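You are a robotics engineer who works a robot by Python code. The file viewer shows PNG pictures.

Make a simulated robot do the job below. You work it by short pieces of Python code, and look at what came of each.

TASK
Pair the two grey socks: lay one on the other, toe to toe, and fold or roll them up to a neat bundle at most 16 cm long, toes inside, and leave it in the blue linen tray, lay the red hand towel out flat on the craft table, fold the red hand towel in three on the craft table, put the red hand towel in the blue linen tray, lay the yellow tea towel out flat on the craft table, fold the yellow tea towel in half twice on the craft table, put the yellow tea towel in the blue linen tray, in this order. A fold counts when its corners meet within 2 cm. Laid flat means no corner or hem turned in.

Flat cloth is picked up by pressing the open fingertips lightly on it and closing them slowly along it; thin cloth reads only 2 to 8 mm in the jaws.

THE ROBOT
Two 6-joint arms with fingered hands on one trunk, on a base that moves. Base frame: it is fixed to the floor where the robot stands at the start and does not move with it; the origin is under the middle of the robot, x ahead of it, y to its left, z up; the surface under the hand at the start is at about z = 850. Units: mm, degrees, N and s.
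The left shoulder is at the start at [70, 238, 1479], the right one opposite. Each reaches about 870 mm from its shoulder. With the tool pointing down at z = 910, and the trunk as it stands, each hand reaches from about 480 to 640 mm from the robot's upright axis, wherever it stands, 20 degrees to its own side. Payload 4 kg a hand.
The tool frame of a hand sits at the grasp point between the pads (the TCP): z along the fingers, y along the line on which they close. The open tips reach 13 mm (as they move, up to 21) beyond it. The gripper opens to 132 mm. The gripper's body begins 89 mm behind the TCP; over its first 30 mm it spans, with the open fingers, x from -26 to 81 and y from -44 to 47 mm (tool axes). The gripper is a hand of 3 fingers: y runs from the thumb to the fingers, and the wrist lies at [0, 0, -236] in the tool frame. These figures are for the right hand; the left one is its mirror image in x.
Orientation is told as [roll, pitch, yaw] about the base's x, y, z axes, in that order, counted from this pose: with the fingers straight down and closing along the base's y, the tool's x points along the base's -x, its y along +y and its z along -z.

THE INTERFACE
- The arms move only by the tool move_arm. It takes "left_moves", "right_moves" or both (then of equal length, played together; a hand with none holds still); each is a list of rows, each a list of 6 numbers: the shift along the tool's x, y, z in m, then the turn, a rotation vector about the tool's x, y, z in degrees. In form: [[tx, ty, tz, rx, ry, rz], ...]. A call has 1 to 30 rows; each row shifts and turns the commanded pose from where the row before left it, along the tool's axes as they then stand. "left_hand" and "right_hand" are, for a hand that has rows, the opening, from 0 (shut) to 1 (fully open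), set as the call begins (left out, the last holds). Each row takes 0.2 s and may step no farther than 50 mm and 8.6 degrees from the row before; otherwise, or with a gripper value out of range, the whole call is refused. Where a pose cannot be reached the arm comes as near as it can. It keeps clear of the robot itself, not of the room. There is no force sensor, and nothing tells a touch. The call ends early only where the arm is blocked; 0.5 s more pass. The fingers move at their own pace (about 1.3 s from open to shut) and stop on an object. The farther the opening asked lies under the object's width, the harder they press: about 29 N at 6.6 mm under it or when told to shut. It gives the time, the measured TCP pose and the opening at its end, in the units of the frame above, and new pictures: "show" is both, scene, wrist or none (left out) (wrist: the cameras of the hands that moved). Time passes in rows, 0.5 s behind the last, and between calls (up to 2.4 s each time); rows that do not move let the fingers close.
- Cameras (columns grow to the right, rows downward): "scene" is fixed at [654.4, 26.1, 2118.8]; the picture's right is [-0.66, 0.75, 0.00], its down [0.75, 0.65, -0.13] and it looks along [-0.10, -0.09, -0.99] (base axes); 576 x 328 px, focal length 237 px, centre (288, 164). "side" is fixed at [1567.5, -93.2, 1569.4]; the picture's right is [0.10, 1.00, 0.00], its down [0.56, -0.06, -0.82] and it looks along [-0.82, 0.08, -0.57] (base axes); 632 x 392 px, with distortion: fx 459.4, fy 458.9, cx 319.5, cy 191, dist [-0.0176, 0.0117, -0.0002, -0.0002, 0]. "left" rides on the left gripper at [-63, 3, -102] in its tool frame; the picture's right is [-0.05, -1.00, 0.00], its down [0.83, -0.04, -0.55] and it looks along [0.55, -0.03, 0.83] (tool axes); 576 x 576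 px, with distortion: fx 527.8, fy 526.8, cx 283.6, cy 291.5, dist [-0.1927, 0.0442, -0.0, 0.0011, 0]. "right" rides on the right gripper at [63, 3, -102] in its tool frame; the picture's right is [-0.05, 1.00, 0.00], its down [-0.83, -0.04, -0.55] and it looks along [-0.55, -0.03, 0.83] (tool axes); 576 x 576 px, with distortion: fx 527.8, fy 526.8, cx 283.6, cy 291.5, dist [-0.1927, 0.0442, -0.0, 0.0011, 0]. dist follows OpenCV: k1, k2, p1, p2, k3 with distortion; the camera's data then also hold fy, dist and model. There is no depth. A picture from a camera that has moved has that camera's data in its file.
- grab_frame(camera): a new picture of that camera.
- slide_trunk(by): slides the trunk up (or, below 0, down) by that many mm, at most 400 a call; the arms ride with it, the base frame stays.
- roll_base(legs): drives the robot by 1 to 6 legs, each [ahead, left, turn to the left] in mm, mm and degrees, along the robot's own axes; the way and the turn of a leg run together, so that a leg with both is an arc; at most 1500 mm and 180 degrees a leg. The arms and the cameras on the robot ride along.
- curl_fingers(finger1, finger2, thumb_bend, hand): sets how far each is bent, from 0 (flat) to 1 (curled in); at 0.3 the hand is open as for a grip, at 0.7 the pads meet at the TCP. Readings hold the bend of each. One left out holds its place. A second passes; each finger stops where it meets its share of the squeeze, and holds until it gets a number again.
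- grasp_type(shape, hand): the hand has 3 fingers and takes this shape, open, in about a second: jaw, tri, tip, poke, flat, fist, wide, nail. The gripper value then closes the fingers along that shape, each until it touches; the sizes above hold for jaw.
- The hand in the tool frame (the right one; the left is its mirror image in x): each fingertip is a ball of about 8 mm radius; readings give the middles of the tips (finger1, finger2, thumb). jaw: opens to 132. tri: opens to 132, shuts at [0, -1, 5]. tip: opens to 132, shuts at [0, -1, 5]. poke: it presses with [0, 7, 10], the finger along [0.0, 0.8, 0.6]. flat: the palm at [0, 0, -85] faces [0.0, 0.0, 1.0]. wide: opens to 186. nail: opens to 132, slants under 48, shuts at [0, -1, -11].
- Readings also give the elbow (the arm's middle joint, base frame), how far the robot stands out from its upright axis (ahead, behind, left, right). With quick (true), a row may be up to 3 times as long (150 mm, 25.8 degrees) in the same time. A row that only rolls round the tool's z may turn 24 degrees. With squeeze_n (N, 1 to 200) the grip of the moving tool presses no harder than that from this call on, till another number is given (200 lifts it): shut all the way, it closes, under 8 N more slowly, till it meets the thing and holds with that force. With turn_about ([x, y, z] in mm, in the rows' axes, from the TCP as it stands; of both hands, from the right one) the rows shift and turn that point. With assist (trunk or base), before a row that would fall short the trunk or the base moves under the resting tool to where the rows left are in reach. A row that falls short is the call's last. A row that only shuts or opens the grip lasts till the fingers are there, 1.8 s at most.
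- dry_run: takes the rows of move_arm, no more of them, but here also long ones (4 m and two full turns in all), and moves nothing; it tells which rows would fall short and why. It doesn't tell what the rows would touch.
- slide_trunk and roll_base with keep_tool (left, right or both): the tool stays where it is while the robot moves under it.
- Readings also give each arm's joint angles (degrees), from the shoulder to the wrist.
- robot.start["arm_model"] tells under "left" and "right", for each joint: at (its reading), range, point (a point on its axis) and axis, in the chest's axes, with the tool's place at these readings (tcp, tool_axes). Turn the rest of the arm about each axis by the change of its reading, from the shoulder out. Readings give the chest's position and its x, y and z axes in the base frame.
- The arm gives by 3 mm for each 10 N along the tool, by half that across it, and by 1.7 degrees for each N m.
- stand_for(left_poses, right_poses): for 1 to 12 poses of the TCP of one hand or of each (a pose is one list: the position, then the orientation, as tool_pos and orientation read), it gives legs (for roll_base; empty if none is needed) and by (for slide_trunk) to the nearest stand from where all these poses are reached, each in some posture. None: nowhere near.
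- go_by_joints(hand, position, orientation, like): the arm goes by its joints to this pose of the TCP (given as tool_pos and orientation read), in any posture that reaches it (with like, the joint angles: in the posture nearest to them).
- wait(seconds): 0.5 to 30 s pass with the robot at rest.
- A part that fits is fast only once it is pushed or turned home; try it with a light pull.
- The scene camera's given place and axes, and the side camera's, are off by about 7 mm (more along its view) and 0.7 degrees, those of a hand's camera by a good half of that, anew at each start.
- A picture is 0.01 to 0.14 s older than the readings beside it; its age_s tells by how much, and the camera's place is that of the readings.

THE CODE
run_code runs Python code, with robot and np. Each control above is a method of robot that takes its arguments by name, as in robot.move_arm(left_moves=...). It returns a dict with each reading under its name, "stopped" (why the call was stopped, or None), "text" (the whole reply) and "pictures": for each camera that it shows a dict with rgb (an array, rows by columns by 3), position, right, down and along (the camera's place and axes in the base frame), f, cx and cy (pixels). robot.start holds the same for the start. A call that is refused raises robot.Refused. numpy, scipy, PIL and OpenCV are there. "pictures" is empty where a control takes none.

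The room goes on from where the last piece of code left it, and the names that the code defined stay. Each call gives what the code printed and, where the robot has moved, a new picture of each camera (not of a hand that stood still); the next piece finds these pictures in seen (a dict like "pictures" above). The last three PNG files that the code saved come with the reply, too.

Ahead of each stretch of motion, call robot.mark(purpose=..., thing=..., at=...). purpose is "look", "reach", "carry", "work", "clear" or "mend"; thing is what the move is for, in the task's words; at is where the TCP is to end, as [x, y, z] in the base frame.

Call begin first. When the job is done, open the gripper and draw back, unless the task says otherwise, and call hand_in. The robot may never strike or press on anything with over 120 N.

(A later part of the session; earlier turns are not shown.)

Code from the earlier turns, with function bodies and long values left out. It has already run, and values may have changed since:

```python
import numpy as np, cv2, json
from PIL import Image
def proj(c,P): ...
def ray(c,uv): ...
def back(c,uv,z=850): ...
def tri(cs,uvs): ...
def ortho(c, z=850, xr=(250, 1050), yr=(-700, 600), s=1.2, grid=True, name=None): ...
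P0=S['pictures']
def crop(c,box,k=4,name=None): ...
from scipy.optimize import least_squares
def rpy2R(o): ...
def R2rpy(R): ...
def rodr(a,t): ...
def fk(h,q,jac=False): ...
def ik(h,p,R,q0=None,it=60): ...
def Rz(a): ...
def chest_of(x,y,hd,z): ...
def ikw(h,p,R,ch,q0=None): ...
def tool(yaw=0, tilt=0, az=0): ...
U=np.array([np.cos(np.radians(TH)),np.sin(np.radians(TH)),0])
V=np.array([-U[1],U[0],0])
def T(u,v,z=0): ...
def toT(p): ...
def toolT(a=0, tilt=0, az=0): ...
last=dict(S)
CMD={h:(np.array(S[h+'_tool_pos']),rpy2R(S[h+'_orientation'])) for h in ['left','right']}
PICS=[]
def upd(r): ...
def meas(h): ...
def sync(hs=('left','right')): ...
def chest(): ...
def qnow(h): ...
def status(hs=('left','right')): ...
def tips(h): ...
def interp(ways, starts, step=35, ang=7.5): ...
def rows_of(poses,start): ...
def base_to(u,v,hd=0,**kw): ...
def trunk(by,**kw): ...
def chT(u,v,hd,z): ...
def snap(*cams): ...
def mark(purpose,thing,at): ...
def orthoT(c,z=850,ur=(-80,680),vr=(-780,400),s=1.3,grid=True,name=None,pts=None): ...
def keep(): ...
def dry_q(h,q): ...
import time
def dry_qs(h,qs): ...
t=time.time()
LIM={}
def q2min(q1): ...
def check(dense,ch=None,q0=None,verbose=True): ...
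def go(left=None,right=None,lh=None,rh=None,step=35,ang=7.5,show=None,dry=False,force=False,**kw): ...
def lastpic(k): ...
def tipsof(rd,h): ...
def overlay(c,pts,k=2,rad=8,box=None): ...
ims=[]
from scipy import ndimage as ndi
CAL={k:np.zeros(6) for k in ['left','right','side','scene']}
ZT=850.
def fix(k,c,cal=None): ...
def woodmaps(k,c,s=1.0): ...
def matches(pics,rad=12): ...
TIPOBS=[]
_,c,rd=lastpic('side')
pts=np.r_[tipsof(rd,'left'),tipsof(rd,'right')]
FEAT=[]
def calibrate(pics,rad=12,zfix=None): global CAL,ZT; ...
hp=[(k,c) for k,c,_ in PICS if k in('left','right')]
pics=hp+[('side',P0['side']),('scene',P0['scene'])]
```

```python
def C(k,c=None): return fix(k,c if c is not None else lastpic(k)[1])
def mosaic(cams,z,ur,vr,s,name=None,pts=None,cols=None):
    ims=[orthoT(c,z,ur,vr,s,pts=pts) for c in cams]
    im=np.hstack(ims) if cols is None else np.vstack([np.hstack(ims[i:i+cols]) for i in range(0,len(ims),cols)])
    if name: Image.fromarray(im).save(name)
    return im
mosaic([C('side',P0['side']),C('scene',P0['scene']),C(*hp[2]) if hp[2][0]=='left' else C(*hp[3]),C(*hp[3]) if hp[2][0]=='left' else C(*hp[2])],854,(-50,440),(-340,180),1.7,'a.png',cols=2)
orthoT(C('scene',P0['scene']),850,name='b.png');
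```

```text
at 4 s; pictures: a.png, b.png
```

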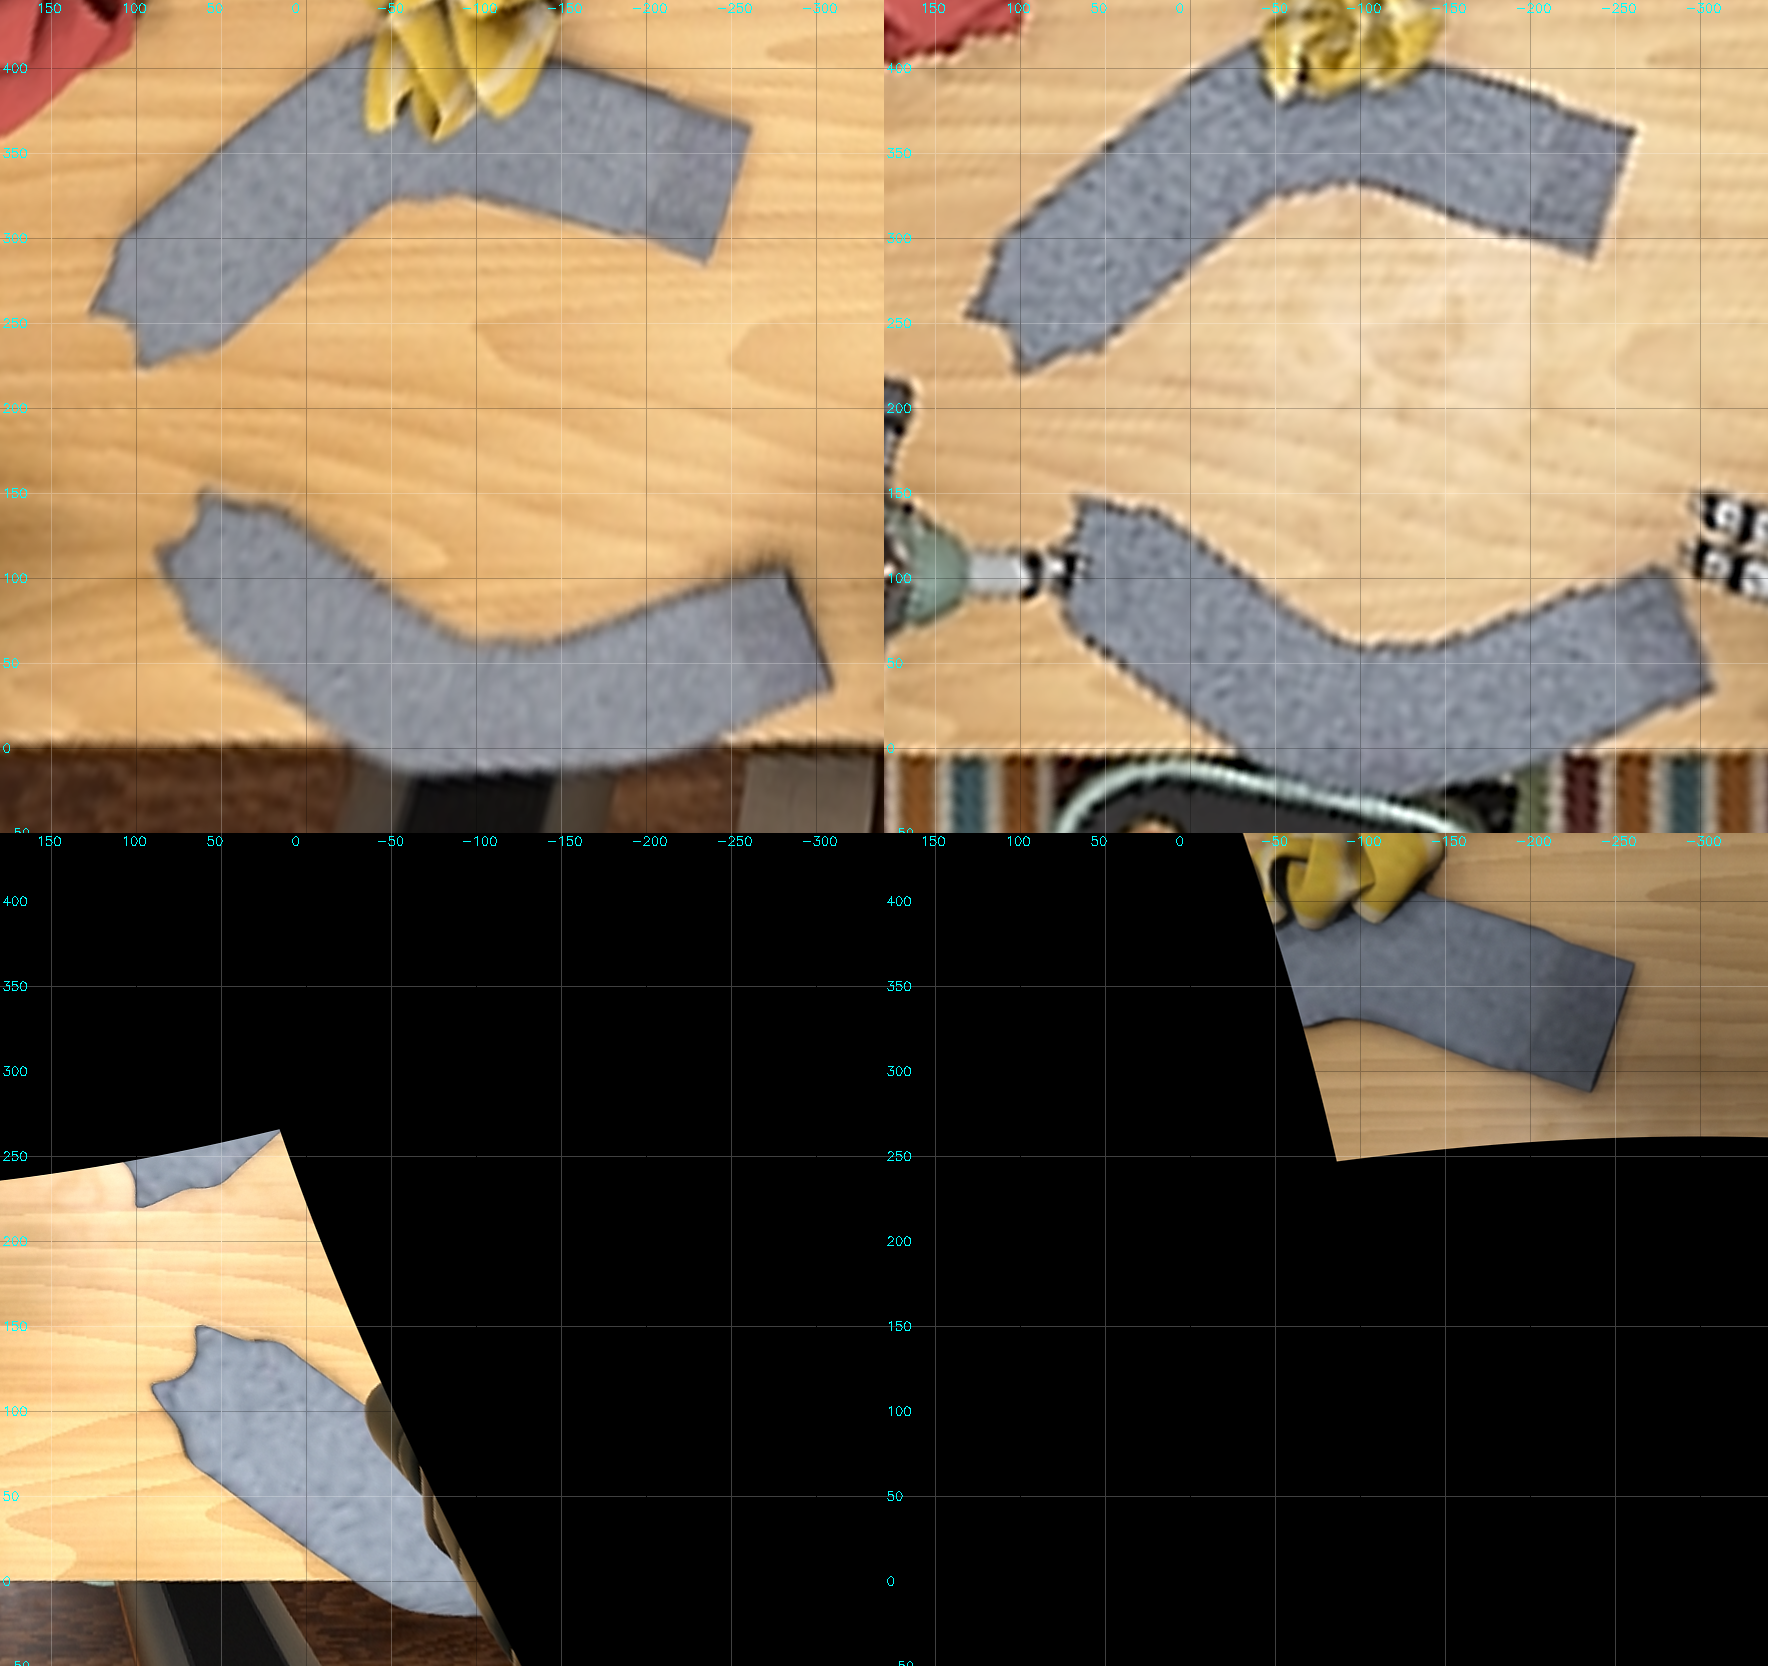

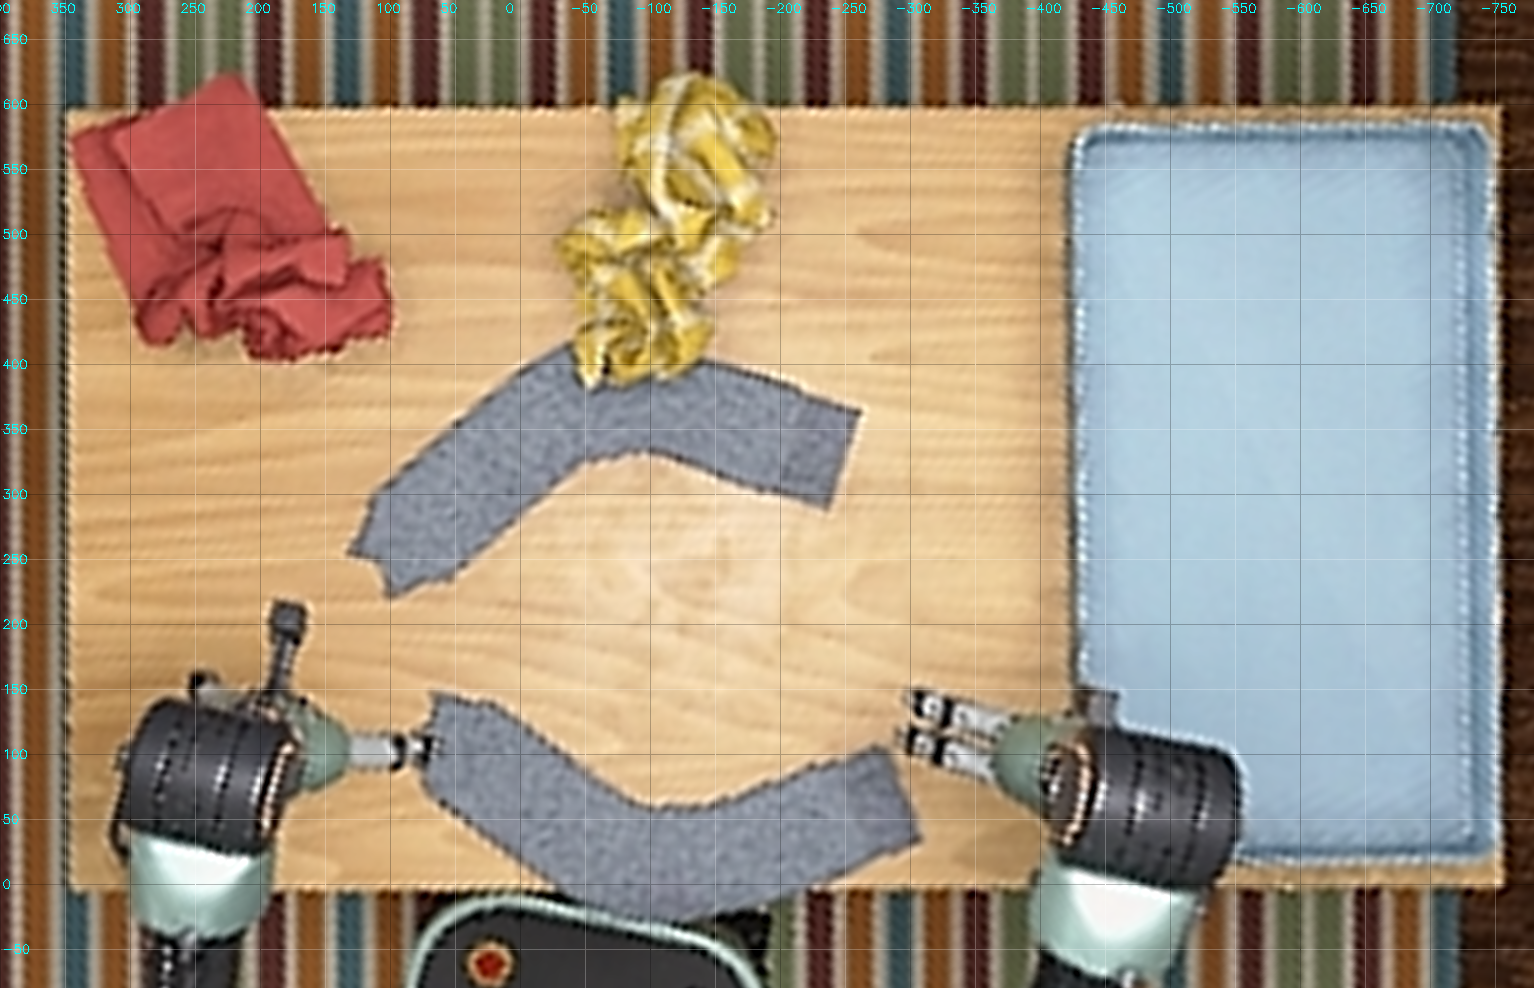

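```python
for tl in (4,6,8):
    RL=toolT(11,tl,-79); RR=toolT(11,0,101)
    go(left=[(T(236,76,900),RL),(T(236,76,866),RL)],right=[(T(301,-214,900),RR),(T(301,-214,866),RR)],dry=True)
```

```text
left 7 rows; bad [(0, 'body2.2'), (1, 'body2.3'), (2, 'body2.4'), (3, 'body2.5'), (4, 'body2.3'), (5, 'body1.9'), (6, 'body0.3')] qmin [ 17. -12.  55. -11. -98.  12.] qmax [ 23. -11.  81.  -6. -76.  41.]
right 7 rows; bad [] qmin [ 29.  -7.  36.  -6. -95. -32.] qmax [ 35.  -6.  66.  -5. -71.  -1.]
left hand would fall short: row 1, 2, 3 (row 1: the arm would meet the robot's body; short by 14.0 mm and 6.0 degrees; another posture of the arm reaches the last pose; with assist the robot looks for a place from which the rows are in reach)
left fingertips at the last pose, as now bent (base frame): [[620.0, 206.0, 862.0], [610.0, 228.0, 860.0], [551.0, 190.0, 862.0]]
right fingertips at the last pose, as now bent (base frame): [[734.0, -42.0, 861.0], [743.0, -64.0, 861.0], [675.0, -80.0, 862.0]]
left 7 rows; bad [(0, 'body2.0'), (1, 'body2.0'), (2, 'body2.0'), (3, 'body1.8'), (4, 'body1.7'), (5, 'body1.1')] qmin [ 17. -11.  55. -10. -98.  11.] qmax [ 22. -10.  81.  -4. -76.  41.]
right 7 rows; bad [] qmin [ 29.  -7.  36.  -6. -95. -32.] qmax [ 35.  -6.  66.  -5. -71.  -1.]
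left hand would fall short: row 1 (row 1: the arm would meet the robot's body; short by 13.0 mm and 6.0 degrees; another posture of the arm reaches the last pose; with assist the robot looks for a place from which the rows are in reach)
left fingertips at the last pose, as now bent (base frame): [[620.0, 206.0, 862.0], [610.0, 228.0, 859.0], [551.0, 190.0, 862.0]]
right fingertips at the last pose, as now bent (base frame): [[734.0, -42.0, 861.0], [743.0, -64.0, 861.0], [675.0, -80.0, 862.0]]
left 7 rows; bad [(0, 'body1.9'), (1, 'body1.7'), (2, 'body1.5'), (3, 'body1.2'), (4, 'body0.9'), (5, 'body0.3')] qmin [ 17. -11.  56. -10. -98.  10.] qmax [ 22.  -9.  82.  -1. -76.  41.]
right 7 rows; bad [] qmin [ 29.  -7.  36.  -6. -95. -32.] qmax [ 35.  -6.  66.  -5. -71.  -1.]
every row is in reach
left fingertips at the last pose, as now bent (base frame): [[619.0, 205.0, 862.0], [610.0, 227.0, 859.0], [551.0, 189.0, 862.0]]
right fingertips at the last pose, as now bent (base frame): [[734.0, -42.0, 861.0], [743.0, -64.0, 861.0], [675.0, -80.0, 862.0]]
at 4 s; pictures: scene, side
```

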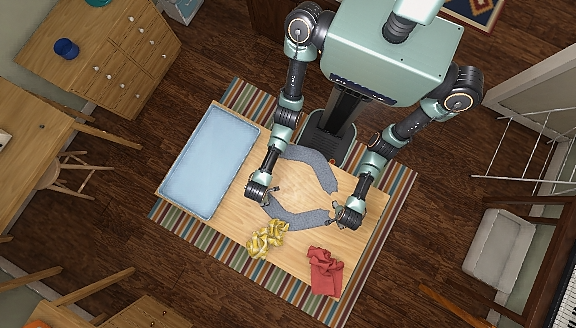

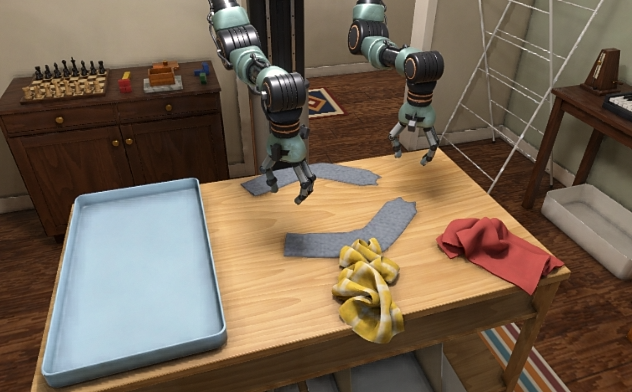

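```python
RL=toolT(11,8,-79); RR=toolT(11)
mark('reach','far grey sock',T(236,76,867))
go(left=[(T(232,104,915),toolT(20,8,-79)),(T(236,80,878),RL),(T(236,76,867),RL)],right=[(T(302,-220,915),toolT(20)),(T(301,-214,878),RR),(T(301,-214,866),RR)],step=[35,20,6])
status(); print(toT(tips('left')).round(1),toT(tips('right')).round(1))
```

```text
left T [234.5  78.6 867.8] meas-cmd [-2.   2.2  0.8] rot err 0.3 open 51.2 q [ 24.  -8.  52.   0. -75.  10.]
right T [ 300.9 -213.4  867.3] meas-cmd [-0.2  0.6  1.3] rot err 0.2 open 52.2 q [ 40.  -7.  26.  -6. -66.  -0.]
base T [-283.  -85.] hd 4.2 chest z 1483.2 t 6.8
[[269.9  73.1 864.8]
 [266.1  95.5 860.7]
 [200.4  71.3 863.8]] [[ 331.8 -195.2  862.4]
 [ 336.9 -218.6  861.8]
 [ 266.2 -220.2  863.9]]
at 7 s; pictures: scene, right, left, side
```

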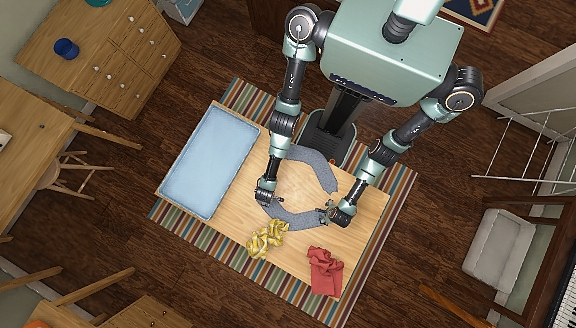

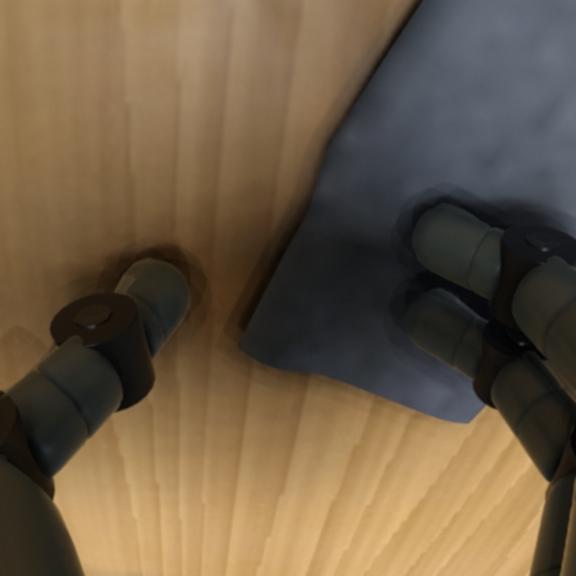

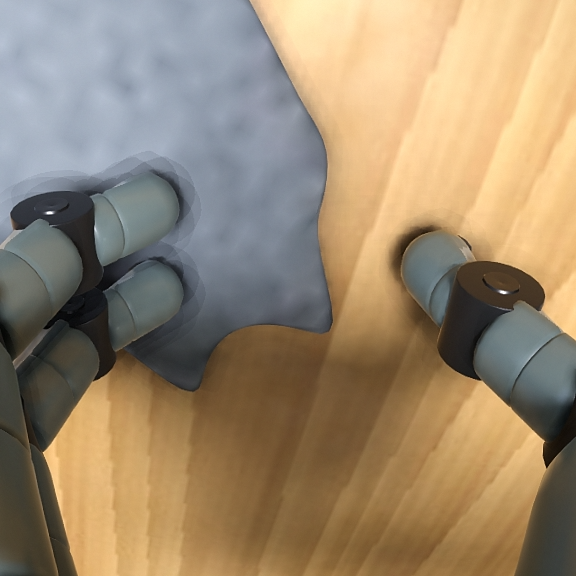

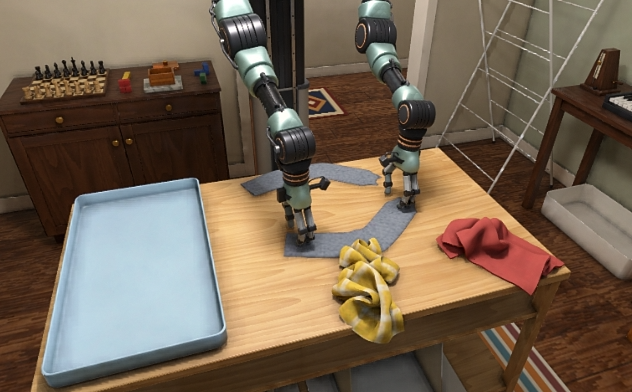

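```python
keep()
def dz(h,d): return (CMD[h][0]+np.array([0,0,d]),CMD[h][1])
go(left=[dz('left',-3)],right=[dz('right',-3)],step=3)
status(); print(toT(tips('left')).round(1),toT(tips('right')).round(1))
go(left=[dz('left',0)],right=[dz('right',0)],lh=0,rh=0,squeeze_n=6)
status(); print(toT(tips('left')).round(1),toT(tips('right')).round(1))
```

```text
left T [236.   76.2 866.3] meas-cmd [-0.   0.2  2.3] rot err 0.3 open 51.6 q [ 24.  -8.  51.   0. -74.  10.]
right T [ 299.5 -213.3  866.1] meas-cmd [-1.6  0.4  3.1] rot err 0.2 open 52.4 q [ 41.  -7.  24.  -6. -65.  -0.]
base T [-283.  -85.] hd 4.2 chest z 1482.5 t 7.5
[[271.4  70.7 863.4]
 [267.7  93.1 859.4]
 [202.5  68.1 861.6]] [[ 330.4 -195.1  861.4]
 [ 335.6 -218.5  860.8]
 [ 264.9 -220.1  862.5]]
left T [237.2  78.2 866. ] meas-cmd [0.7 2.4 2. ] rot err 0.5 open 4.6 q [ 24.  -8.  52.   0. -74.  10.]
right T [ 302.1 -211.8  865.6] meas-cmd [0.7 2.4 2.6] rot err 0.2 open 7.5 q [ 41.  -7.  25.  -6. -65.  -0.]
base T [-283.  -85.] hd 4.2 chest z 1483.2 t 9.4
[[249.7  67.4 861. ]
 [255.   92.9 859.8]
 [230.2  76.1 861.7]] [[ 315.  -197.4  861.1]
 [ 318.2 -220.4  861. ]
 [ 293.1 -213.8  862.2]]
at 9 s; pictures: scene, right, left, side
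```

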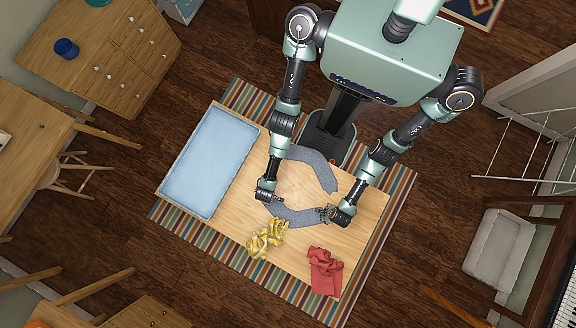

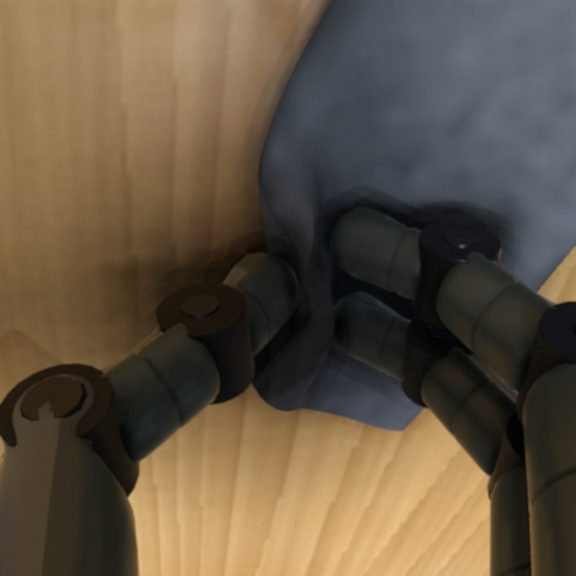

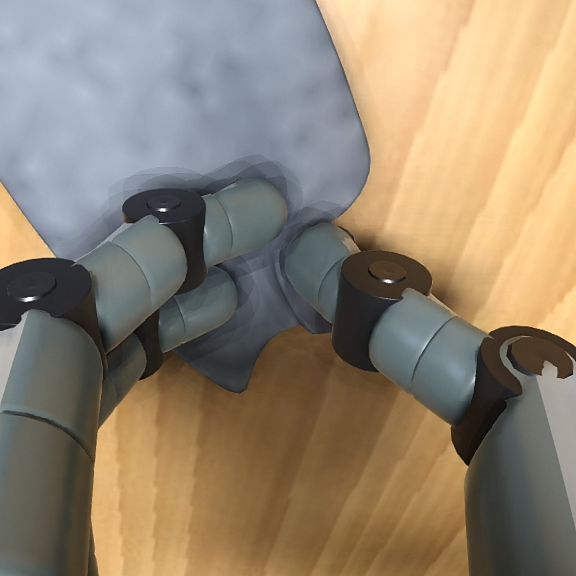

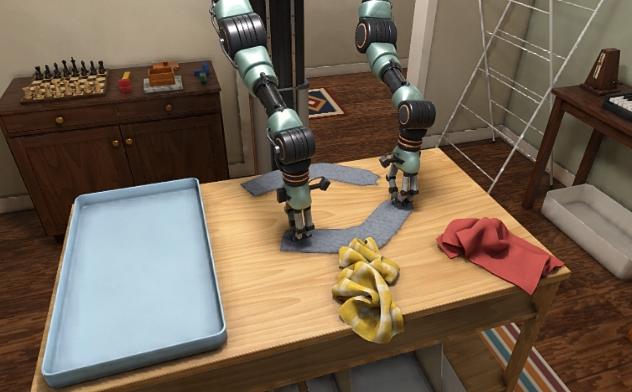

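```python
keep()
mark('carry','far grey sock',T(222,78,920))
go(left=[dz('left',0),dz('left',4),(T(222,78,920),toolT(11,14,-79))],right=[dz('right',0),dz('right',4),(T(286,-211,920),toolT(11,4,101))],lh=0,rh=0,squeeze_n=25,step=[10,2,15])
status()
```

```text
left T [221.6  77.5 919.6] meas-cmd [-0.3 -0.5 -0.4] rot err 0.3 open 0.1 q [ 18.  -7.  71.   7. -86.   8.]
right T [ 286.3 -208.9  922.2] meas-cmd [-0.1  2.1  2.2] rot err 0.3 open 0.0 q [ 29.  -6.  56.  -2. -85.  -3.]
base T [-283.  -85.] hd 4.2 chest z 1483.2 t 11.3
at 11 s; pictures: scene, right, left, side
```

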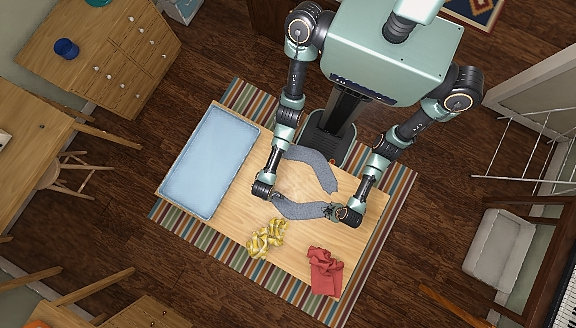

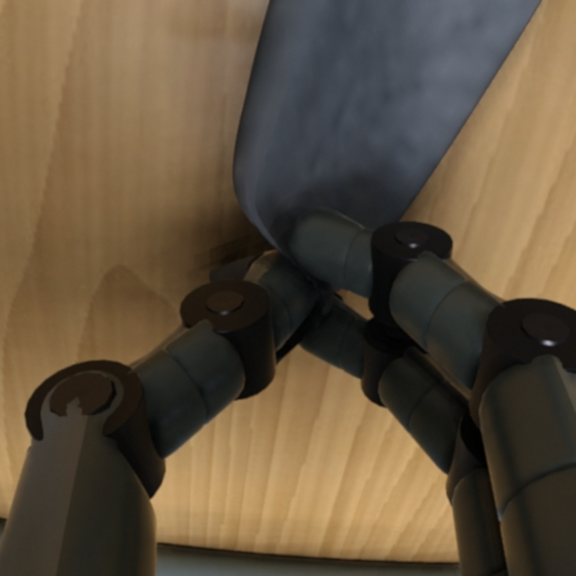

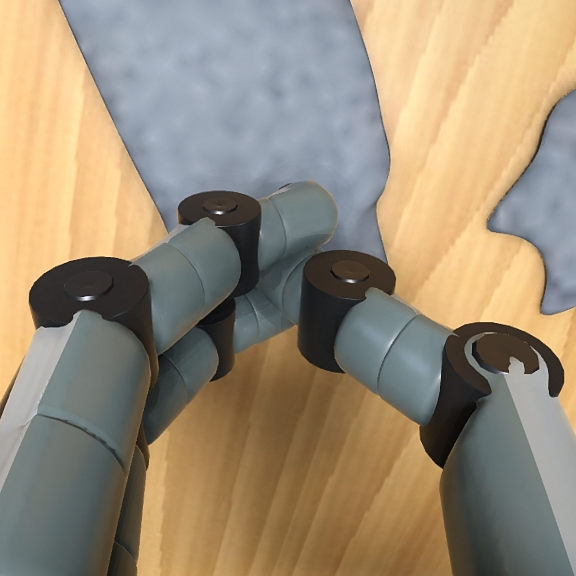

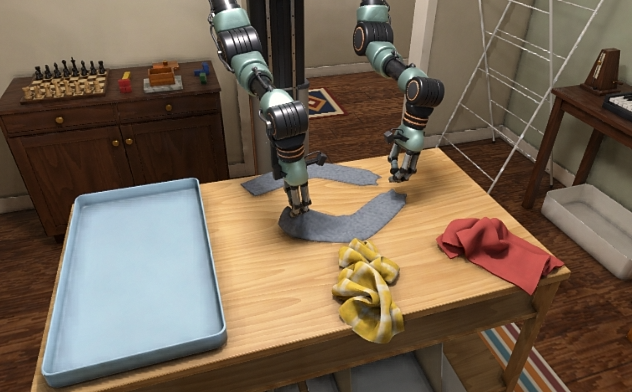

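```python
keep()
print(last['left_fingertips'],last['right_fingertips'],last['left_bend'],last['right_bend'])
crop(seen['side'],(250,140,450,270),7,'a.png')
mosaic([C('left'),C('side')],854,(100,440),(-300,200),1.8,'b.png');
```

```text
[[-11.0, -2.6, 5.1], [12.4, 3.0, 5.6], [0.2, 2.7, 3.1]] [[11.5, 6.1, 5.8], [-11.7, 4.7, 5.4], [0.7, -5.1, 5.1]] [0.74, 0.72, 0.7] [0.71, 0.71, 0.7]
at 11 s; pictures: a.png, b.png
```

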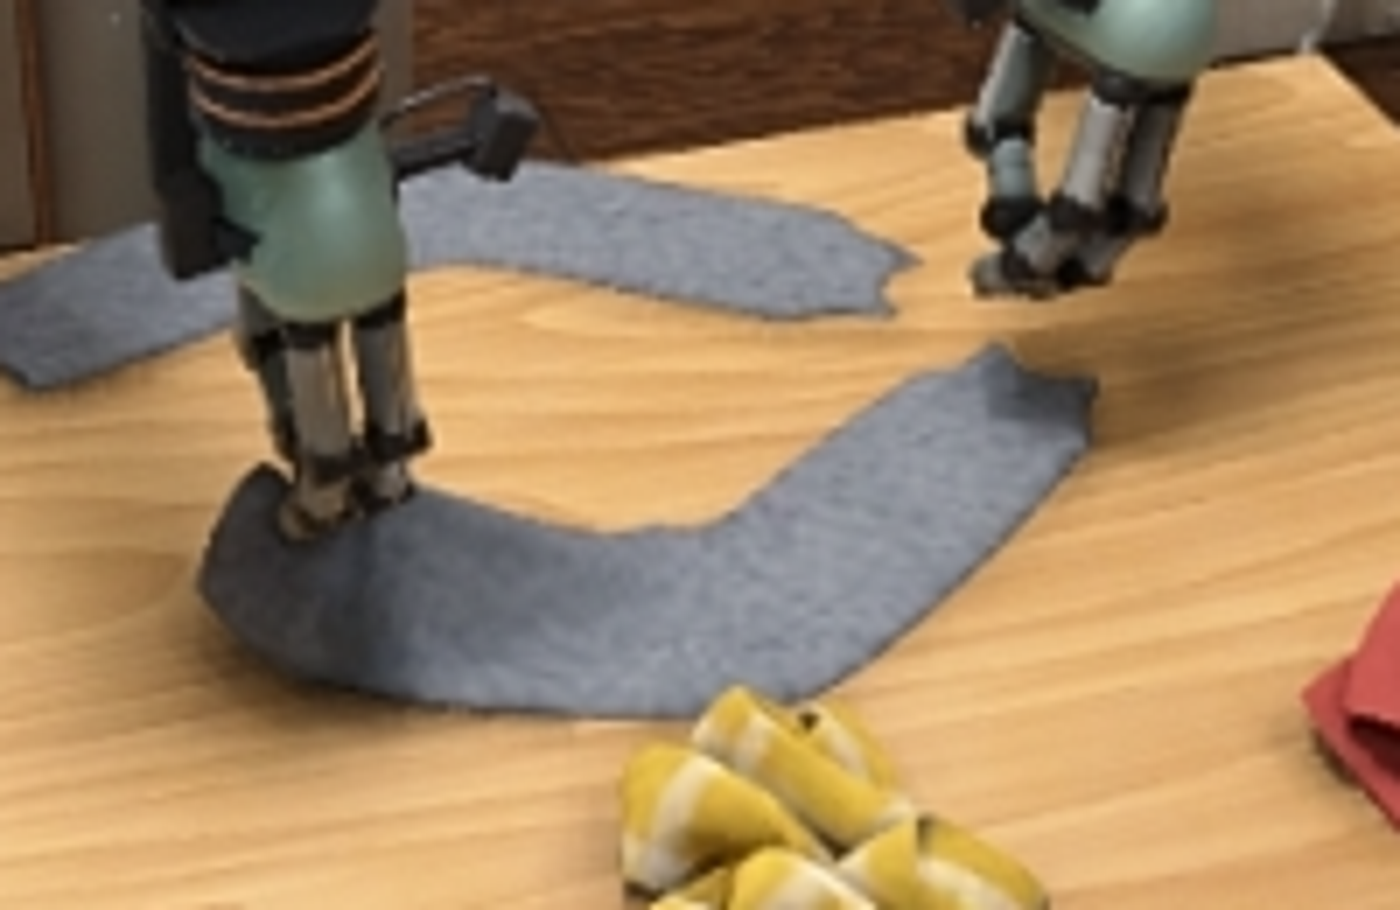

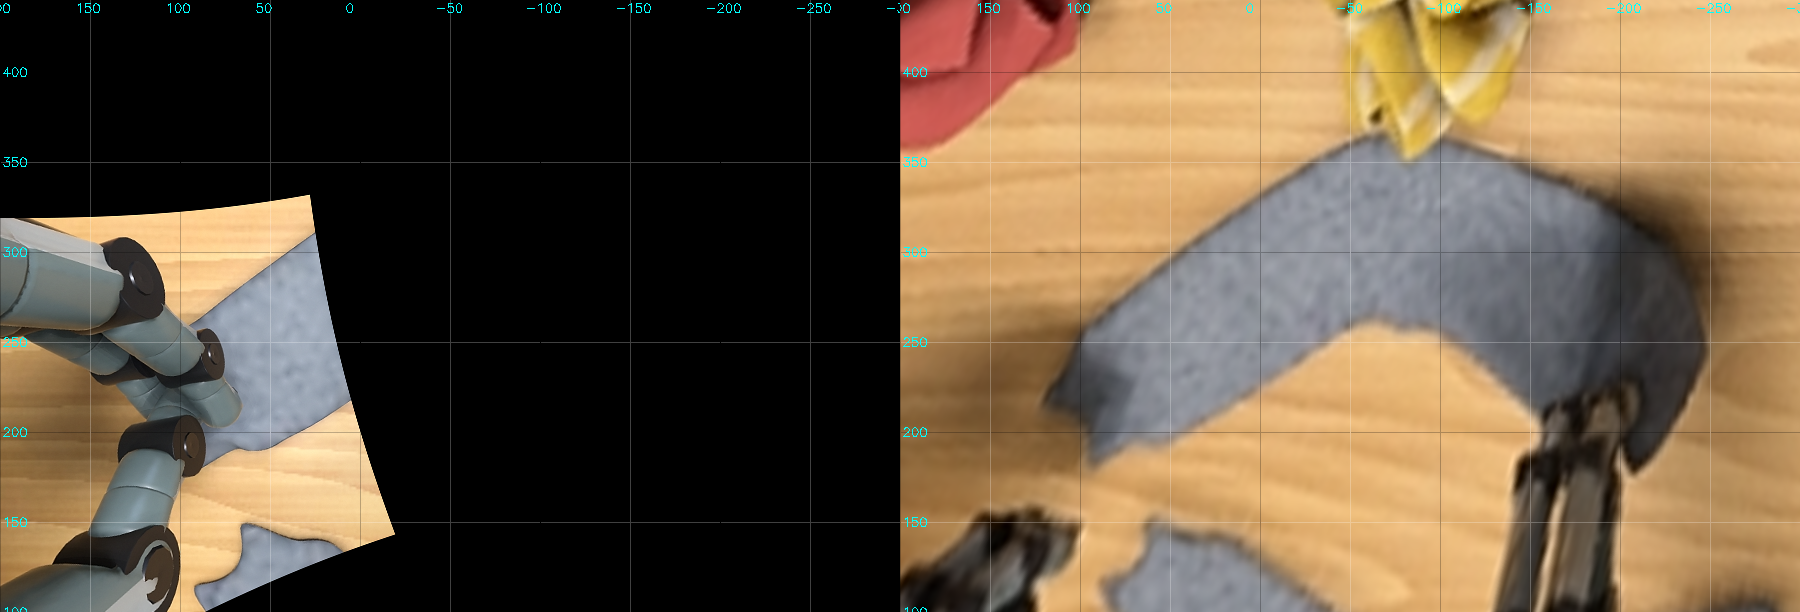

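```python
def marg(h,p,R,ch,q0=None):
    q,e=ikw(h,p,R,ch,q0 if q0 is not None else [20,0,70,0,-90,0]); return dict(e=round(float(e),1),body=round(float(q[1]-q2min(q[0])),1),q=q.round(0).tolist())
for b in [(-283,-110,2),(-300,-105,1),(-300,-100,0),(-310,-110,3),(-295,-125,5)]:
    ch=chT(*b,1483); print(b,marg('left',T(205,68,866),toolT(17),ch),marg('left',T(205,80,900),toolT(17),ch),marg('right',*CMD['right'],ch))
```

```text
(-283, -110, 2) {'e': 0.0, 'body': 0.0, 'q': [16.0, -9.0, 64.0, -9.0, -80.0, 19.0]} {'e': 0.1, 'body': 0.7, 'q': [15.0, -9.0, 72.0, -8.0, -87.0, 18.0]} {'e': 0.0, 'body': 3.0, 'q': [31.0, -10.0, 51.0, -5.0, -83.0, -3.0]}
(-300, -105, 1) {'e': 0.0, 'body': 0.9, 'q': [19.0, -9.0, 59.0, -8.0, -79.0, 20.0]} {'e': 0.1, 'body': 1.5, 'q': [17.0, -8.0, 69.0, -7.0, -86.0, 19.0]} {'e': 0.1, 'body': 5.3, 'q': [37.0, -10.0, 41.0, -4.0, -79.0, -3.0]}
(-300, -100, 0) {'e': 0.0, 'body': 1.1, 'q': [19.0, -8.0, 61.0, -8.0, -79.0, 21.0]} {'e': 0.1, 'body': 1.8, 'q': [17.0, -7.0, 70.0, -7.0, -87.0, 20.0]} {'e': 0.1, 'body': 5.2, 'q': [38.0, -11.0, 39.0, -4.0, -78.0, -3.0]}
(-310, -110, 3) {'e': 0.0, 'body': 1.2, 'q': [23.0, -10.0, 53.0, -9.0, -77.0, 20.0]} {'e': 0.0, 'body': 1.0, 'q': [21.0, -9.0, 63.0, -8.0, -84.0, 18.0]} {'e': 0.1, 'body': 7.3, 'q': [38.0, -9.0, 39.0, -3.0, -78.0, -2.0]}
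(-295, -125, 5) {'e': 0.0, 'body': 0.1, 'q': [21.0, -10.0, 56.0, -10.0, -78.0, 18.0]} {'e': 0.2, 'body': -0.0, 'q': [19.0, -9.0, 66.0, -9.0, -85.0, 16.0]} {'e': 0.0, 'body': 5.1, 'q': [32.0, -9.0, 49.0, -3.0, -82.0, -1.0]}
at 11 s; pictures: none, as the robot has not moved
```

```python
mark('mend','far grey sock',T(214,66,866))
base_to(-298,-108,0,keep_tool='right'); status()
go(left=[(T(216,84,900),toolT(15,3,15))],lh=0.42,show='wrist',squeeze_n=8)
status(); 
c=C('left'); orthoT(c,854,(130,330),(-30,170),4,name='a.png')
```

```text
left T [220.   16.6 919.7] meas-cmd [0. 0. 0.] rot err 0.0 open 0.1 q [ 17.  -6.  71.   8. -86.   8.]
right T [ 286.2 -209.6  921.1] meas-cmd [0. 0. 0.] rot err 0.0 open 0.0 q [ 40. -12.  36.  -5. -77.  -2.]
base T [-301. -114.] hd 0.1 chest z 1482.5 t 13.2
left T [214.5  85.4 902.2] meas-cmd [-1.8  1.   2.2] rot err 0.4 open 54.6 q [ 16.  -6.  72.  -6. -84.  17.]
right T [ 286.3 -209.5  921.1] meas-cmd [0.1 0.1 0. ] rot err 0.0 open 0.0 q [ 40. -12.  36.  -5. -77.  -2.]
base T [-301. -114.] hd 0.1 chest z 1482.5 t 14.5
at 14 s; pictures: scene, left, side, a.png
```

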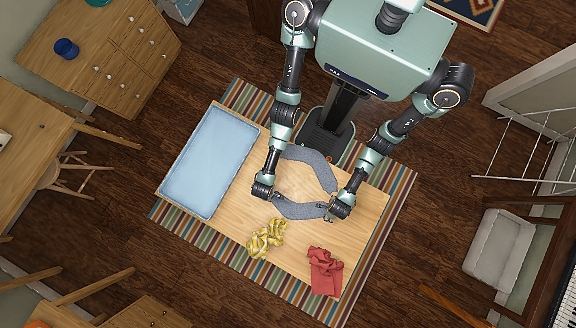

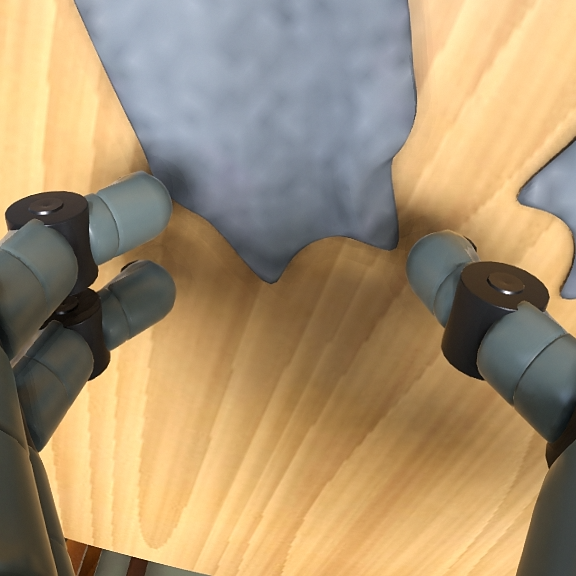

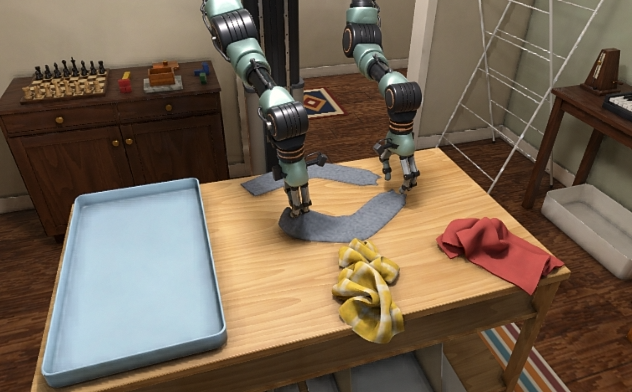

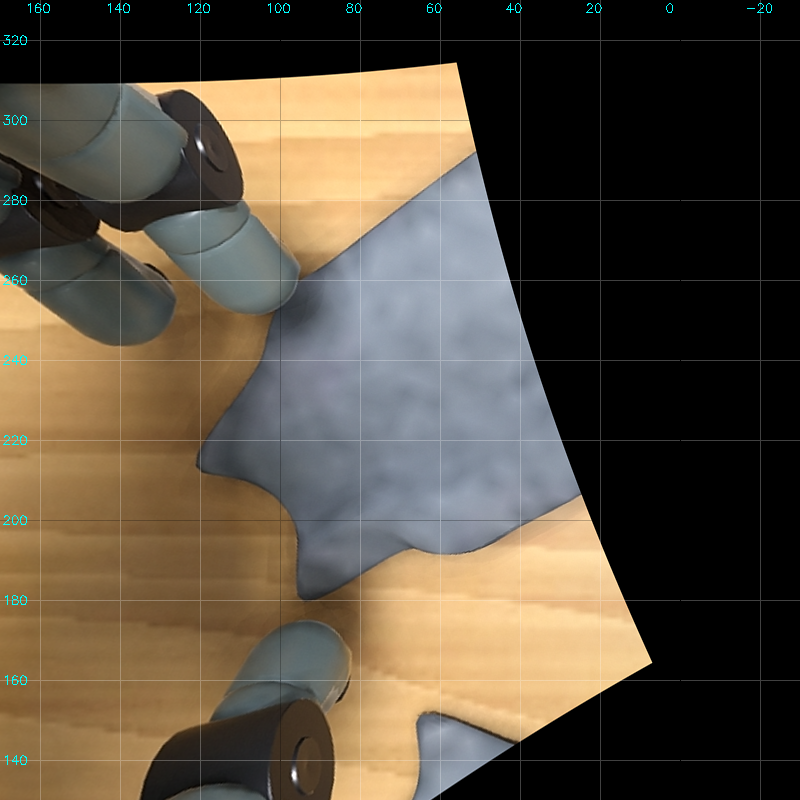

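```python
keep()
RL=toolT(15,3,15)
go(left=[(T(214,65,874),RL),(T(214,65,863),RL)],step=[20,6])
status(['left']); print(toT(tips('left')).round(1))
go(left=[dz('left',0)],lh=0,squeeze_n=7)
status(['left']); print(toT(tips('left')).round(1))
```

```text
left T [212.3  65.9 866.9] meas-cmd [-1.8  0.5  3.9] rot err 0.1 open 54.5 q [ 17.  -7.  62.  -8. -77.  19.]
base T [-301. -114.] hd 0.1 chest z 1482.6 t 15.6
[[250.5  63.1 862.1]
 [244.3  86.9 864.4]
 [177.2  56.9 861.2]]
left T [212.3  65.  865.8] meas-cmd [-1.6 -0.4  2.8] rot err 0.2 open 33.9 q [ 18.  -7.  62.  -8. -77.  19.]
base T [-301. -114.] hd 0.1 chest z 1482.5 t 16.7
[[236.1  58.5 860.9]
 [231.8  82.6 862.5]
 [182.2  57.3 860. ]]
at 17 s; pictures: scene, left, side
```

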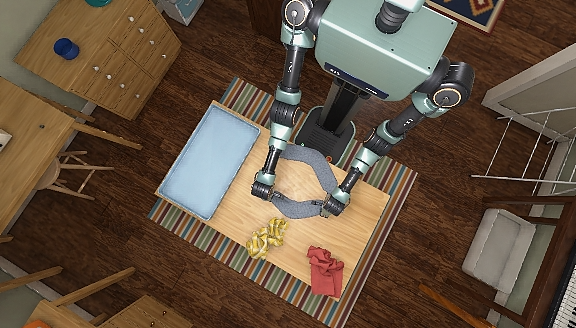

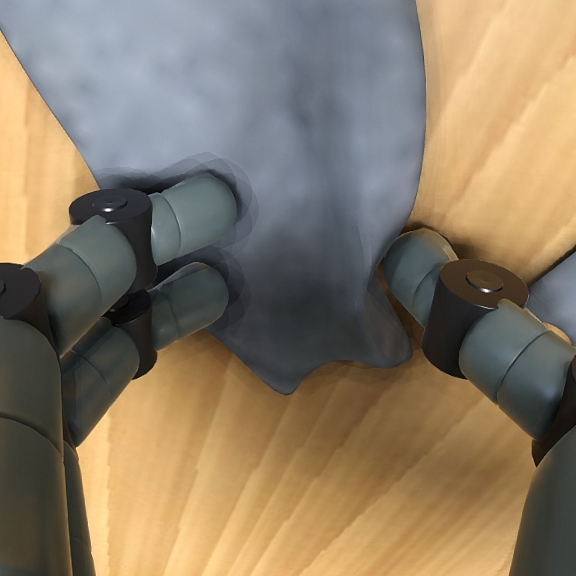

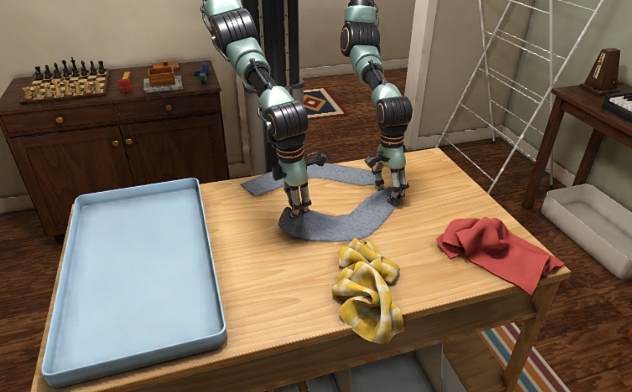

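```python
keep()
go(left=[dz('left',1.5)],lh=0,squeeze_n=12)
status(['left']); print(toT(tips('left')).round(1))
```

```text
left T [216.1  66.2 865.8] meas-cmd [1.8 1.6 1.3] rot err 0.4 open 0.0 q [ 17.  -7.  62.  -8. -76.  19.]
base T [-301. -114.] hd 0.1 chest z 1483.9 t 19.5
[[222.   56.  860.2]
 [214.9  78.2 860.5]
 [202.7  63.  860.2]]
at 20 s; pictures: scene, left, side
```

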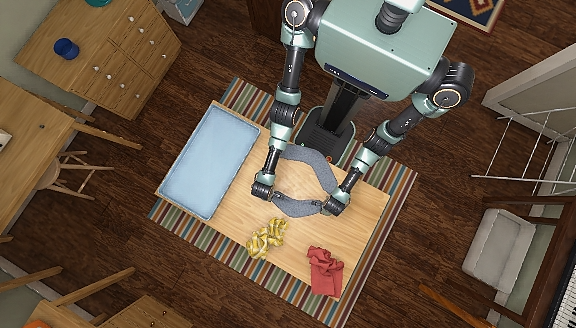

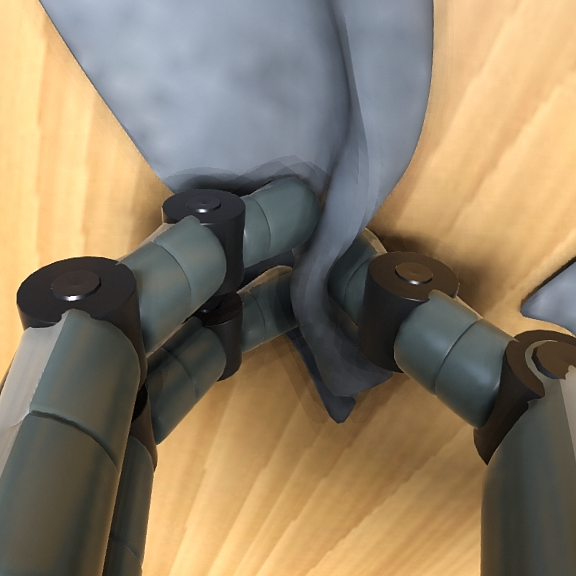

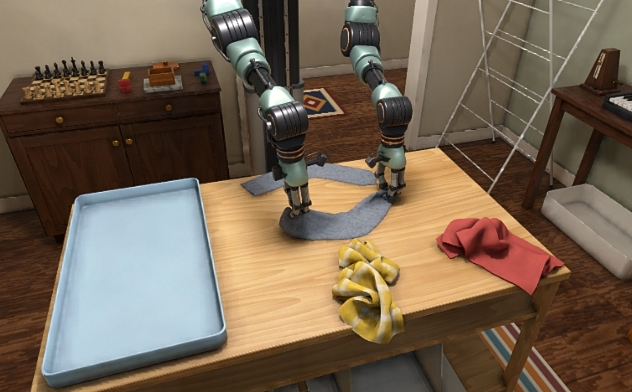

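```python
keep()
mark('carry','far grey sock',T(235,52,1020))
go(left=[(T(214,65,872),toolT(15,3,15)),(T(225,60,930),toolT(10,4,-70)),(T(238,50,1020),toolT(0,8,-70))],
   right=[(T(285,-210,923),toolT(11,5,101)),(T(265,-214,950),toolT(7,9,90)),(T(232,-228,1020),toolT(0,13,80))],step=[4,15,22])
status()
```

```text
left 11 rows; bad [] qmin [  15.   -8.   66.   -9. -104.    2.] qmax [ 20.  -7.  88.   0. -78.  19.]
right 11 rows; bad [(7, 'body0.3'), (8, 'body0.7'), (9, 'body1.0'), (10, 'body1.2')] qmin [  19.  -12.   44.   -5. -103.   -3.] qmax [ 36. -10.  87.   3. -80.   4.]
right hand would fall short: row 10, 11 (row 10: the arm would meet the robot's body; short by 10.0 mm and 1.0 degrees; no clear posture reaches the last pose from here; it does with the base 71.0 mm ahead and 71.0 to the left; it does with the tool turned by [-3.0, 14.0, 3.0] degrees about the base axes; with assist the robot looks for a place from which the rows are in reach)
left fingertips at the last pose, as now bent (base frame): [[595.0, 166.0, 1016.0], [590.0, 189.0, 1014.0], [577.0, 174.0, 1015.0]]
right fingertips at the last pose, as now bent (base frame): [[647.0, -81.0, 1017.0], [651.0, -104.0, 1012.0], [639.0, -95.0, 1015.0]]
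Traceback (most recent call last):
  File "code23", line 4, in <module>
    go(left=[(T(214,65,872),toolT(15,3,15)),(T(225,60,930),toolT(10,4,-70)),(T(238,50,1020),toolT(0,8,-70))],
    ~~^^^^^^^^^^^^^^^^^^^^^^^^^^^^^^^^^^^^^^^^^^^^^^^^^^^^^^^^^^^^^^^^^^^^^^^^^^^^^^^^^^^^^^^^^^^^^^^^^^^^^^^
  File "code11", line 24, in go
    raise RuntimeError('dry run falls short; nothing moved')
RuntimeError: dry run falls short; nothing moved
at 20 s; pictures: scene, side
```

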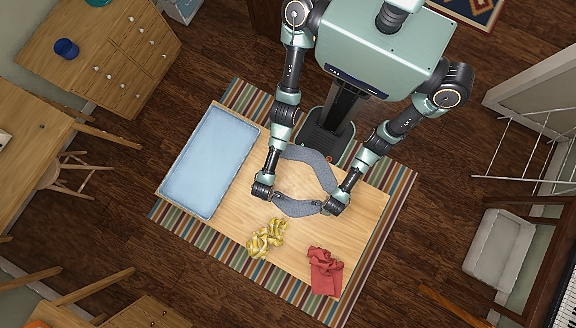

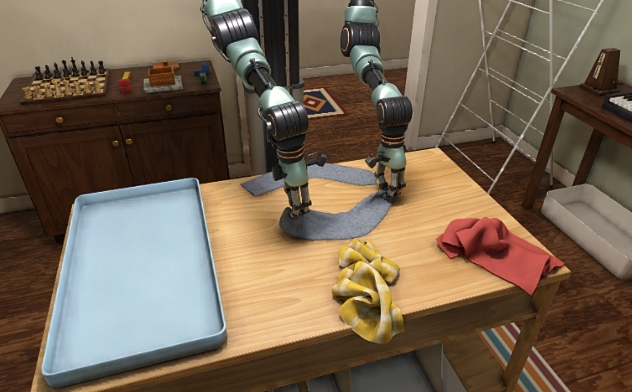

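```python
mark('carry','far grey sock',T(232,28,1020))
go(left=[(T(214,65,872),toolT(15,3,15)),(T(222,54,930),toolT(10,6,-70)),(T(232,27,1020),toolT(0,13,-80))],
   right=[(T(285,-210,923),toolT(11,5,101)),(T(265,-221,950),toolT(7,8,90)),(T(232,-253,1020),toolT(0,13,80))],step=[4,15,22])
status()
```

```text
left T [ 230.4   28.7 1021.3] meas-cmd [-2.   1.3  1.3] rot err 0.1 open 0.0 q [  20.   -7.   86.    6. -103.    4.]
right T [ 232.3 -253.7 1019.8] meas-cmd [ 0.5 -0.6 -0.2] rot err 0.1 open 0.0 q [  20.   -7.   86.    6. -103.    4.]
base T [-301. -114.] hd 0.1 chest z 1482.9 t 22.2
at 22 s; pictures: scene, right, left, side
```

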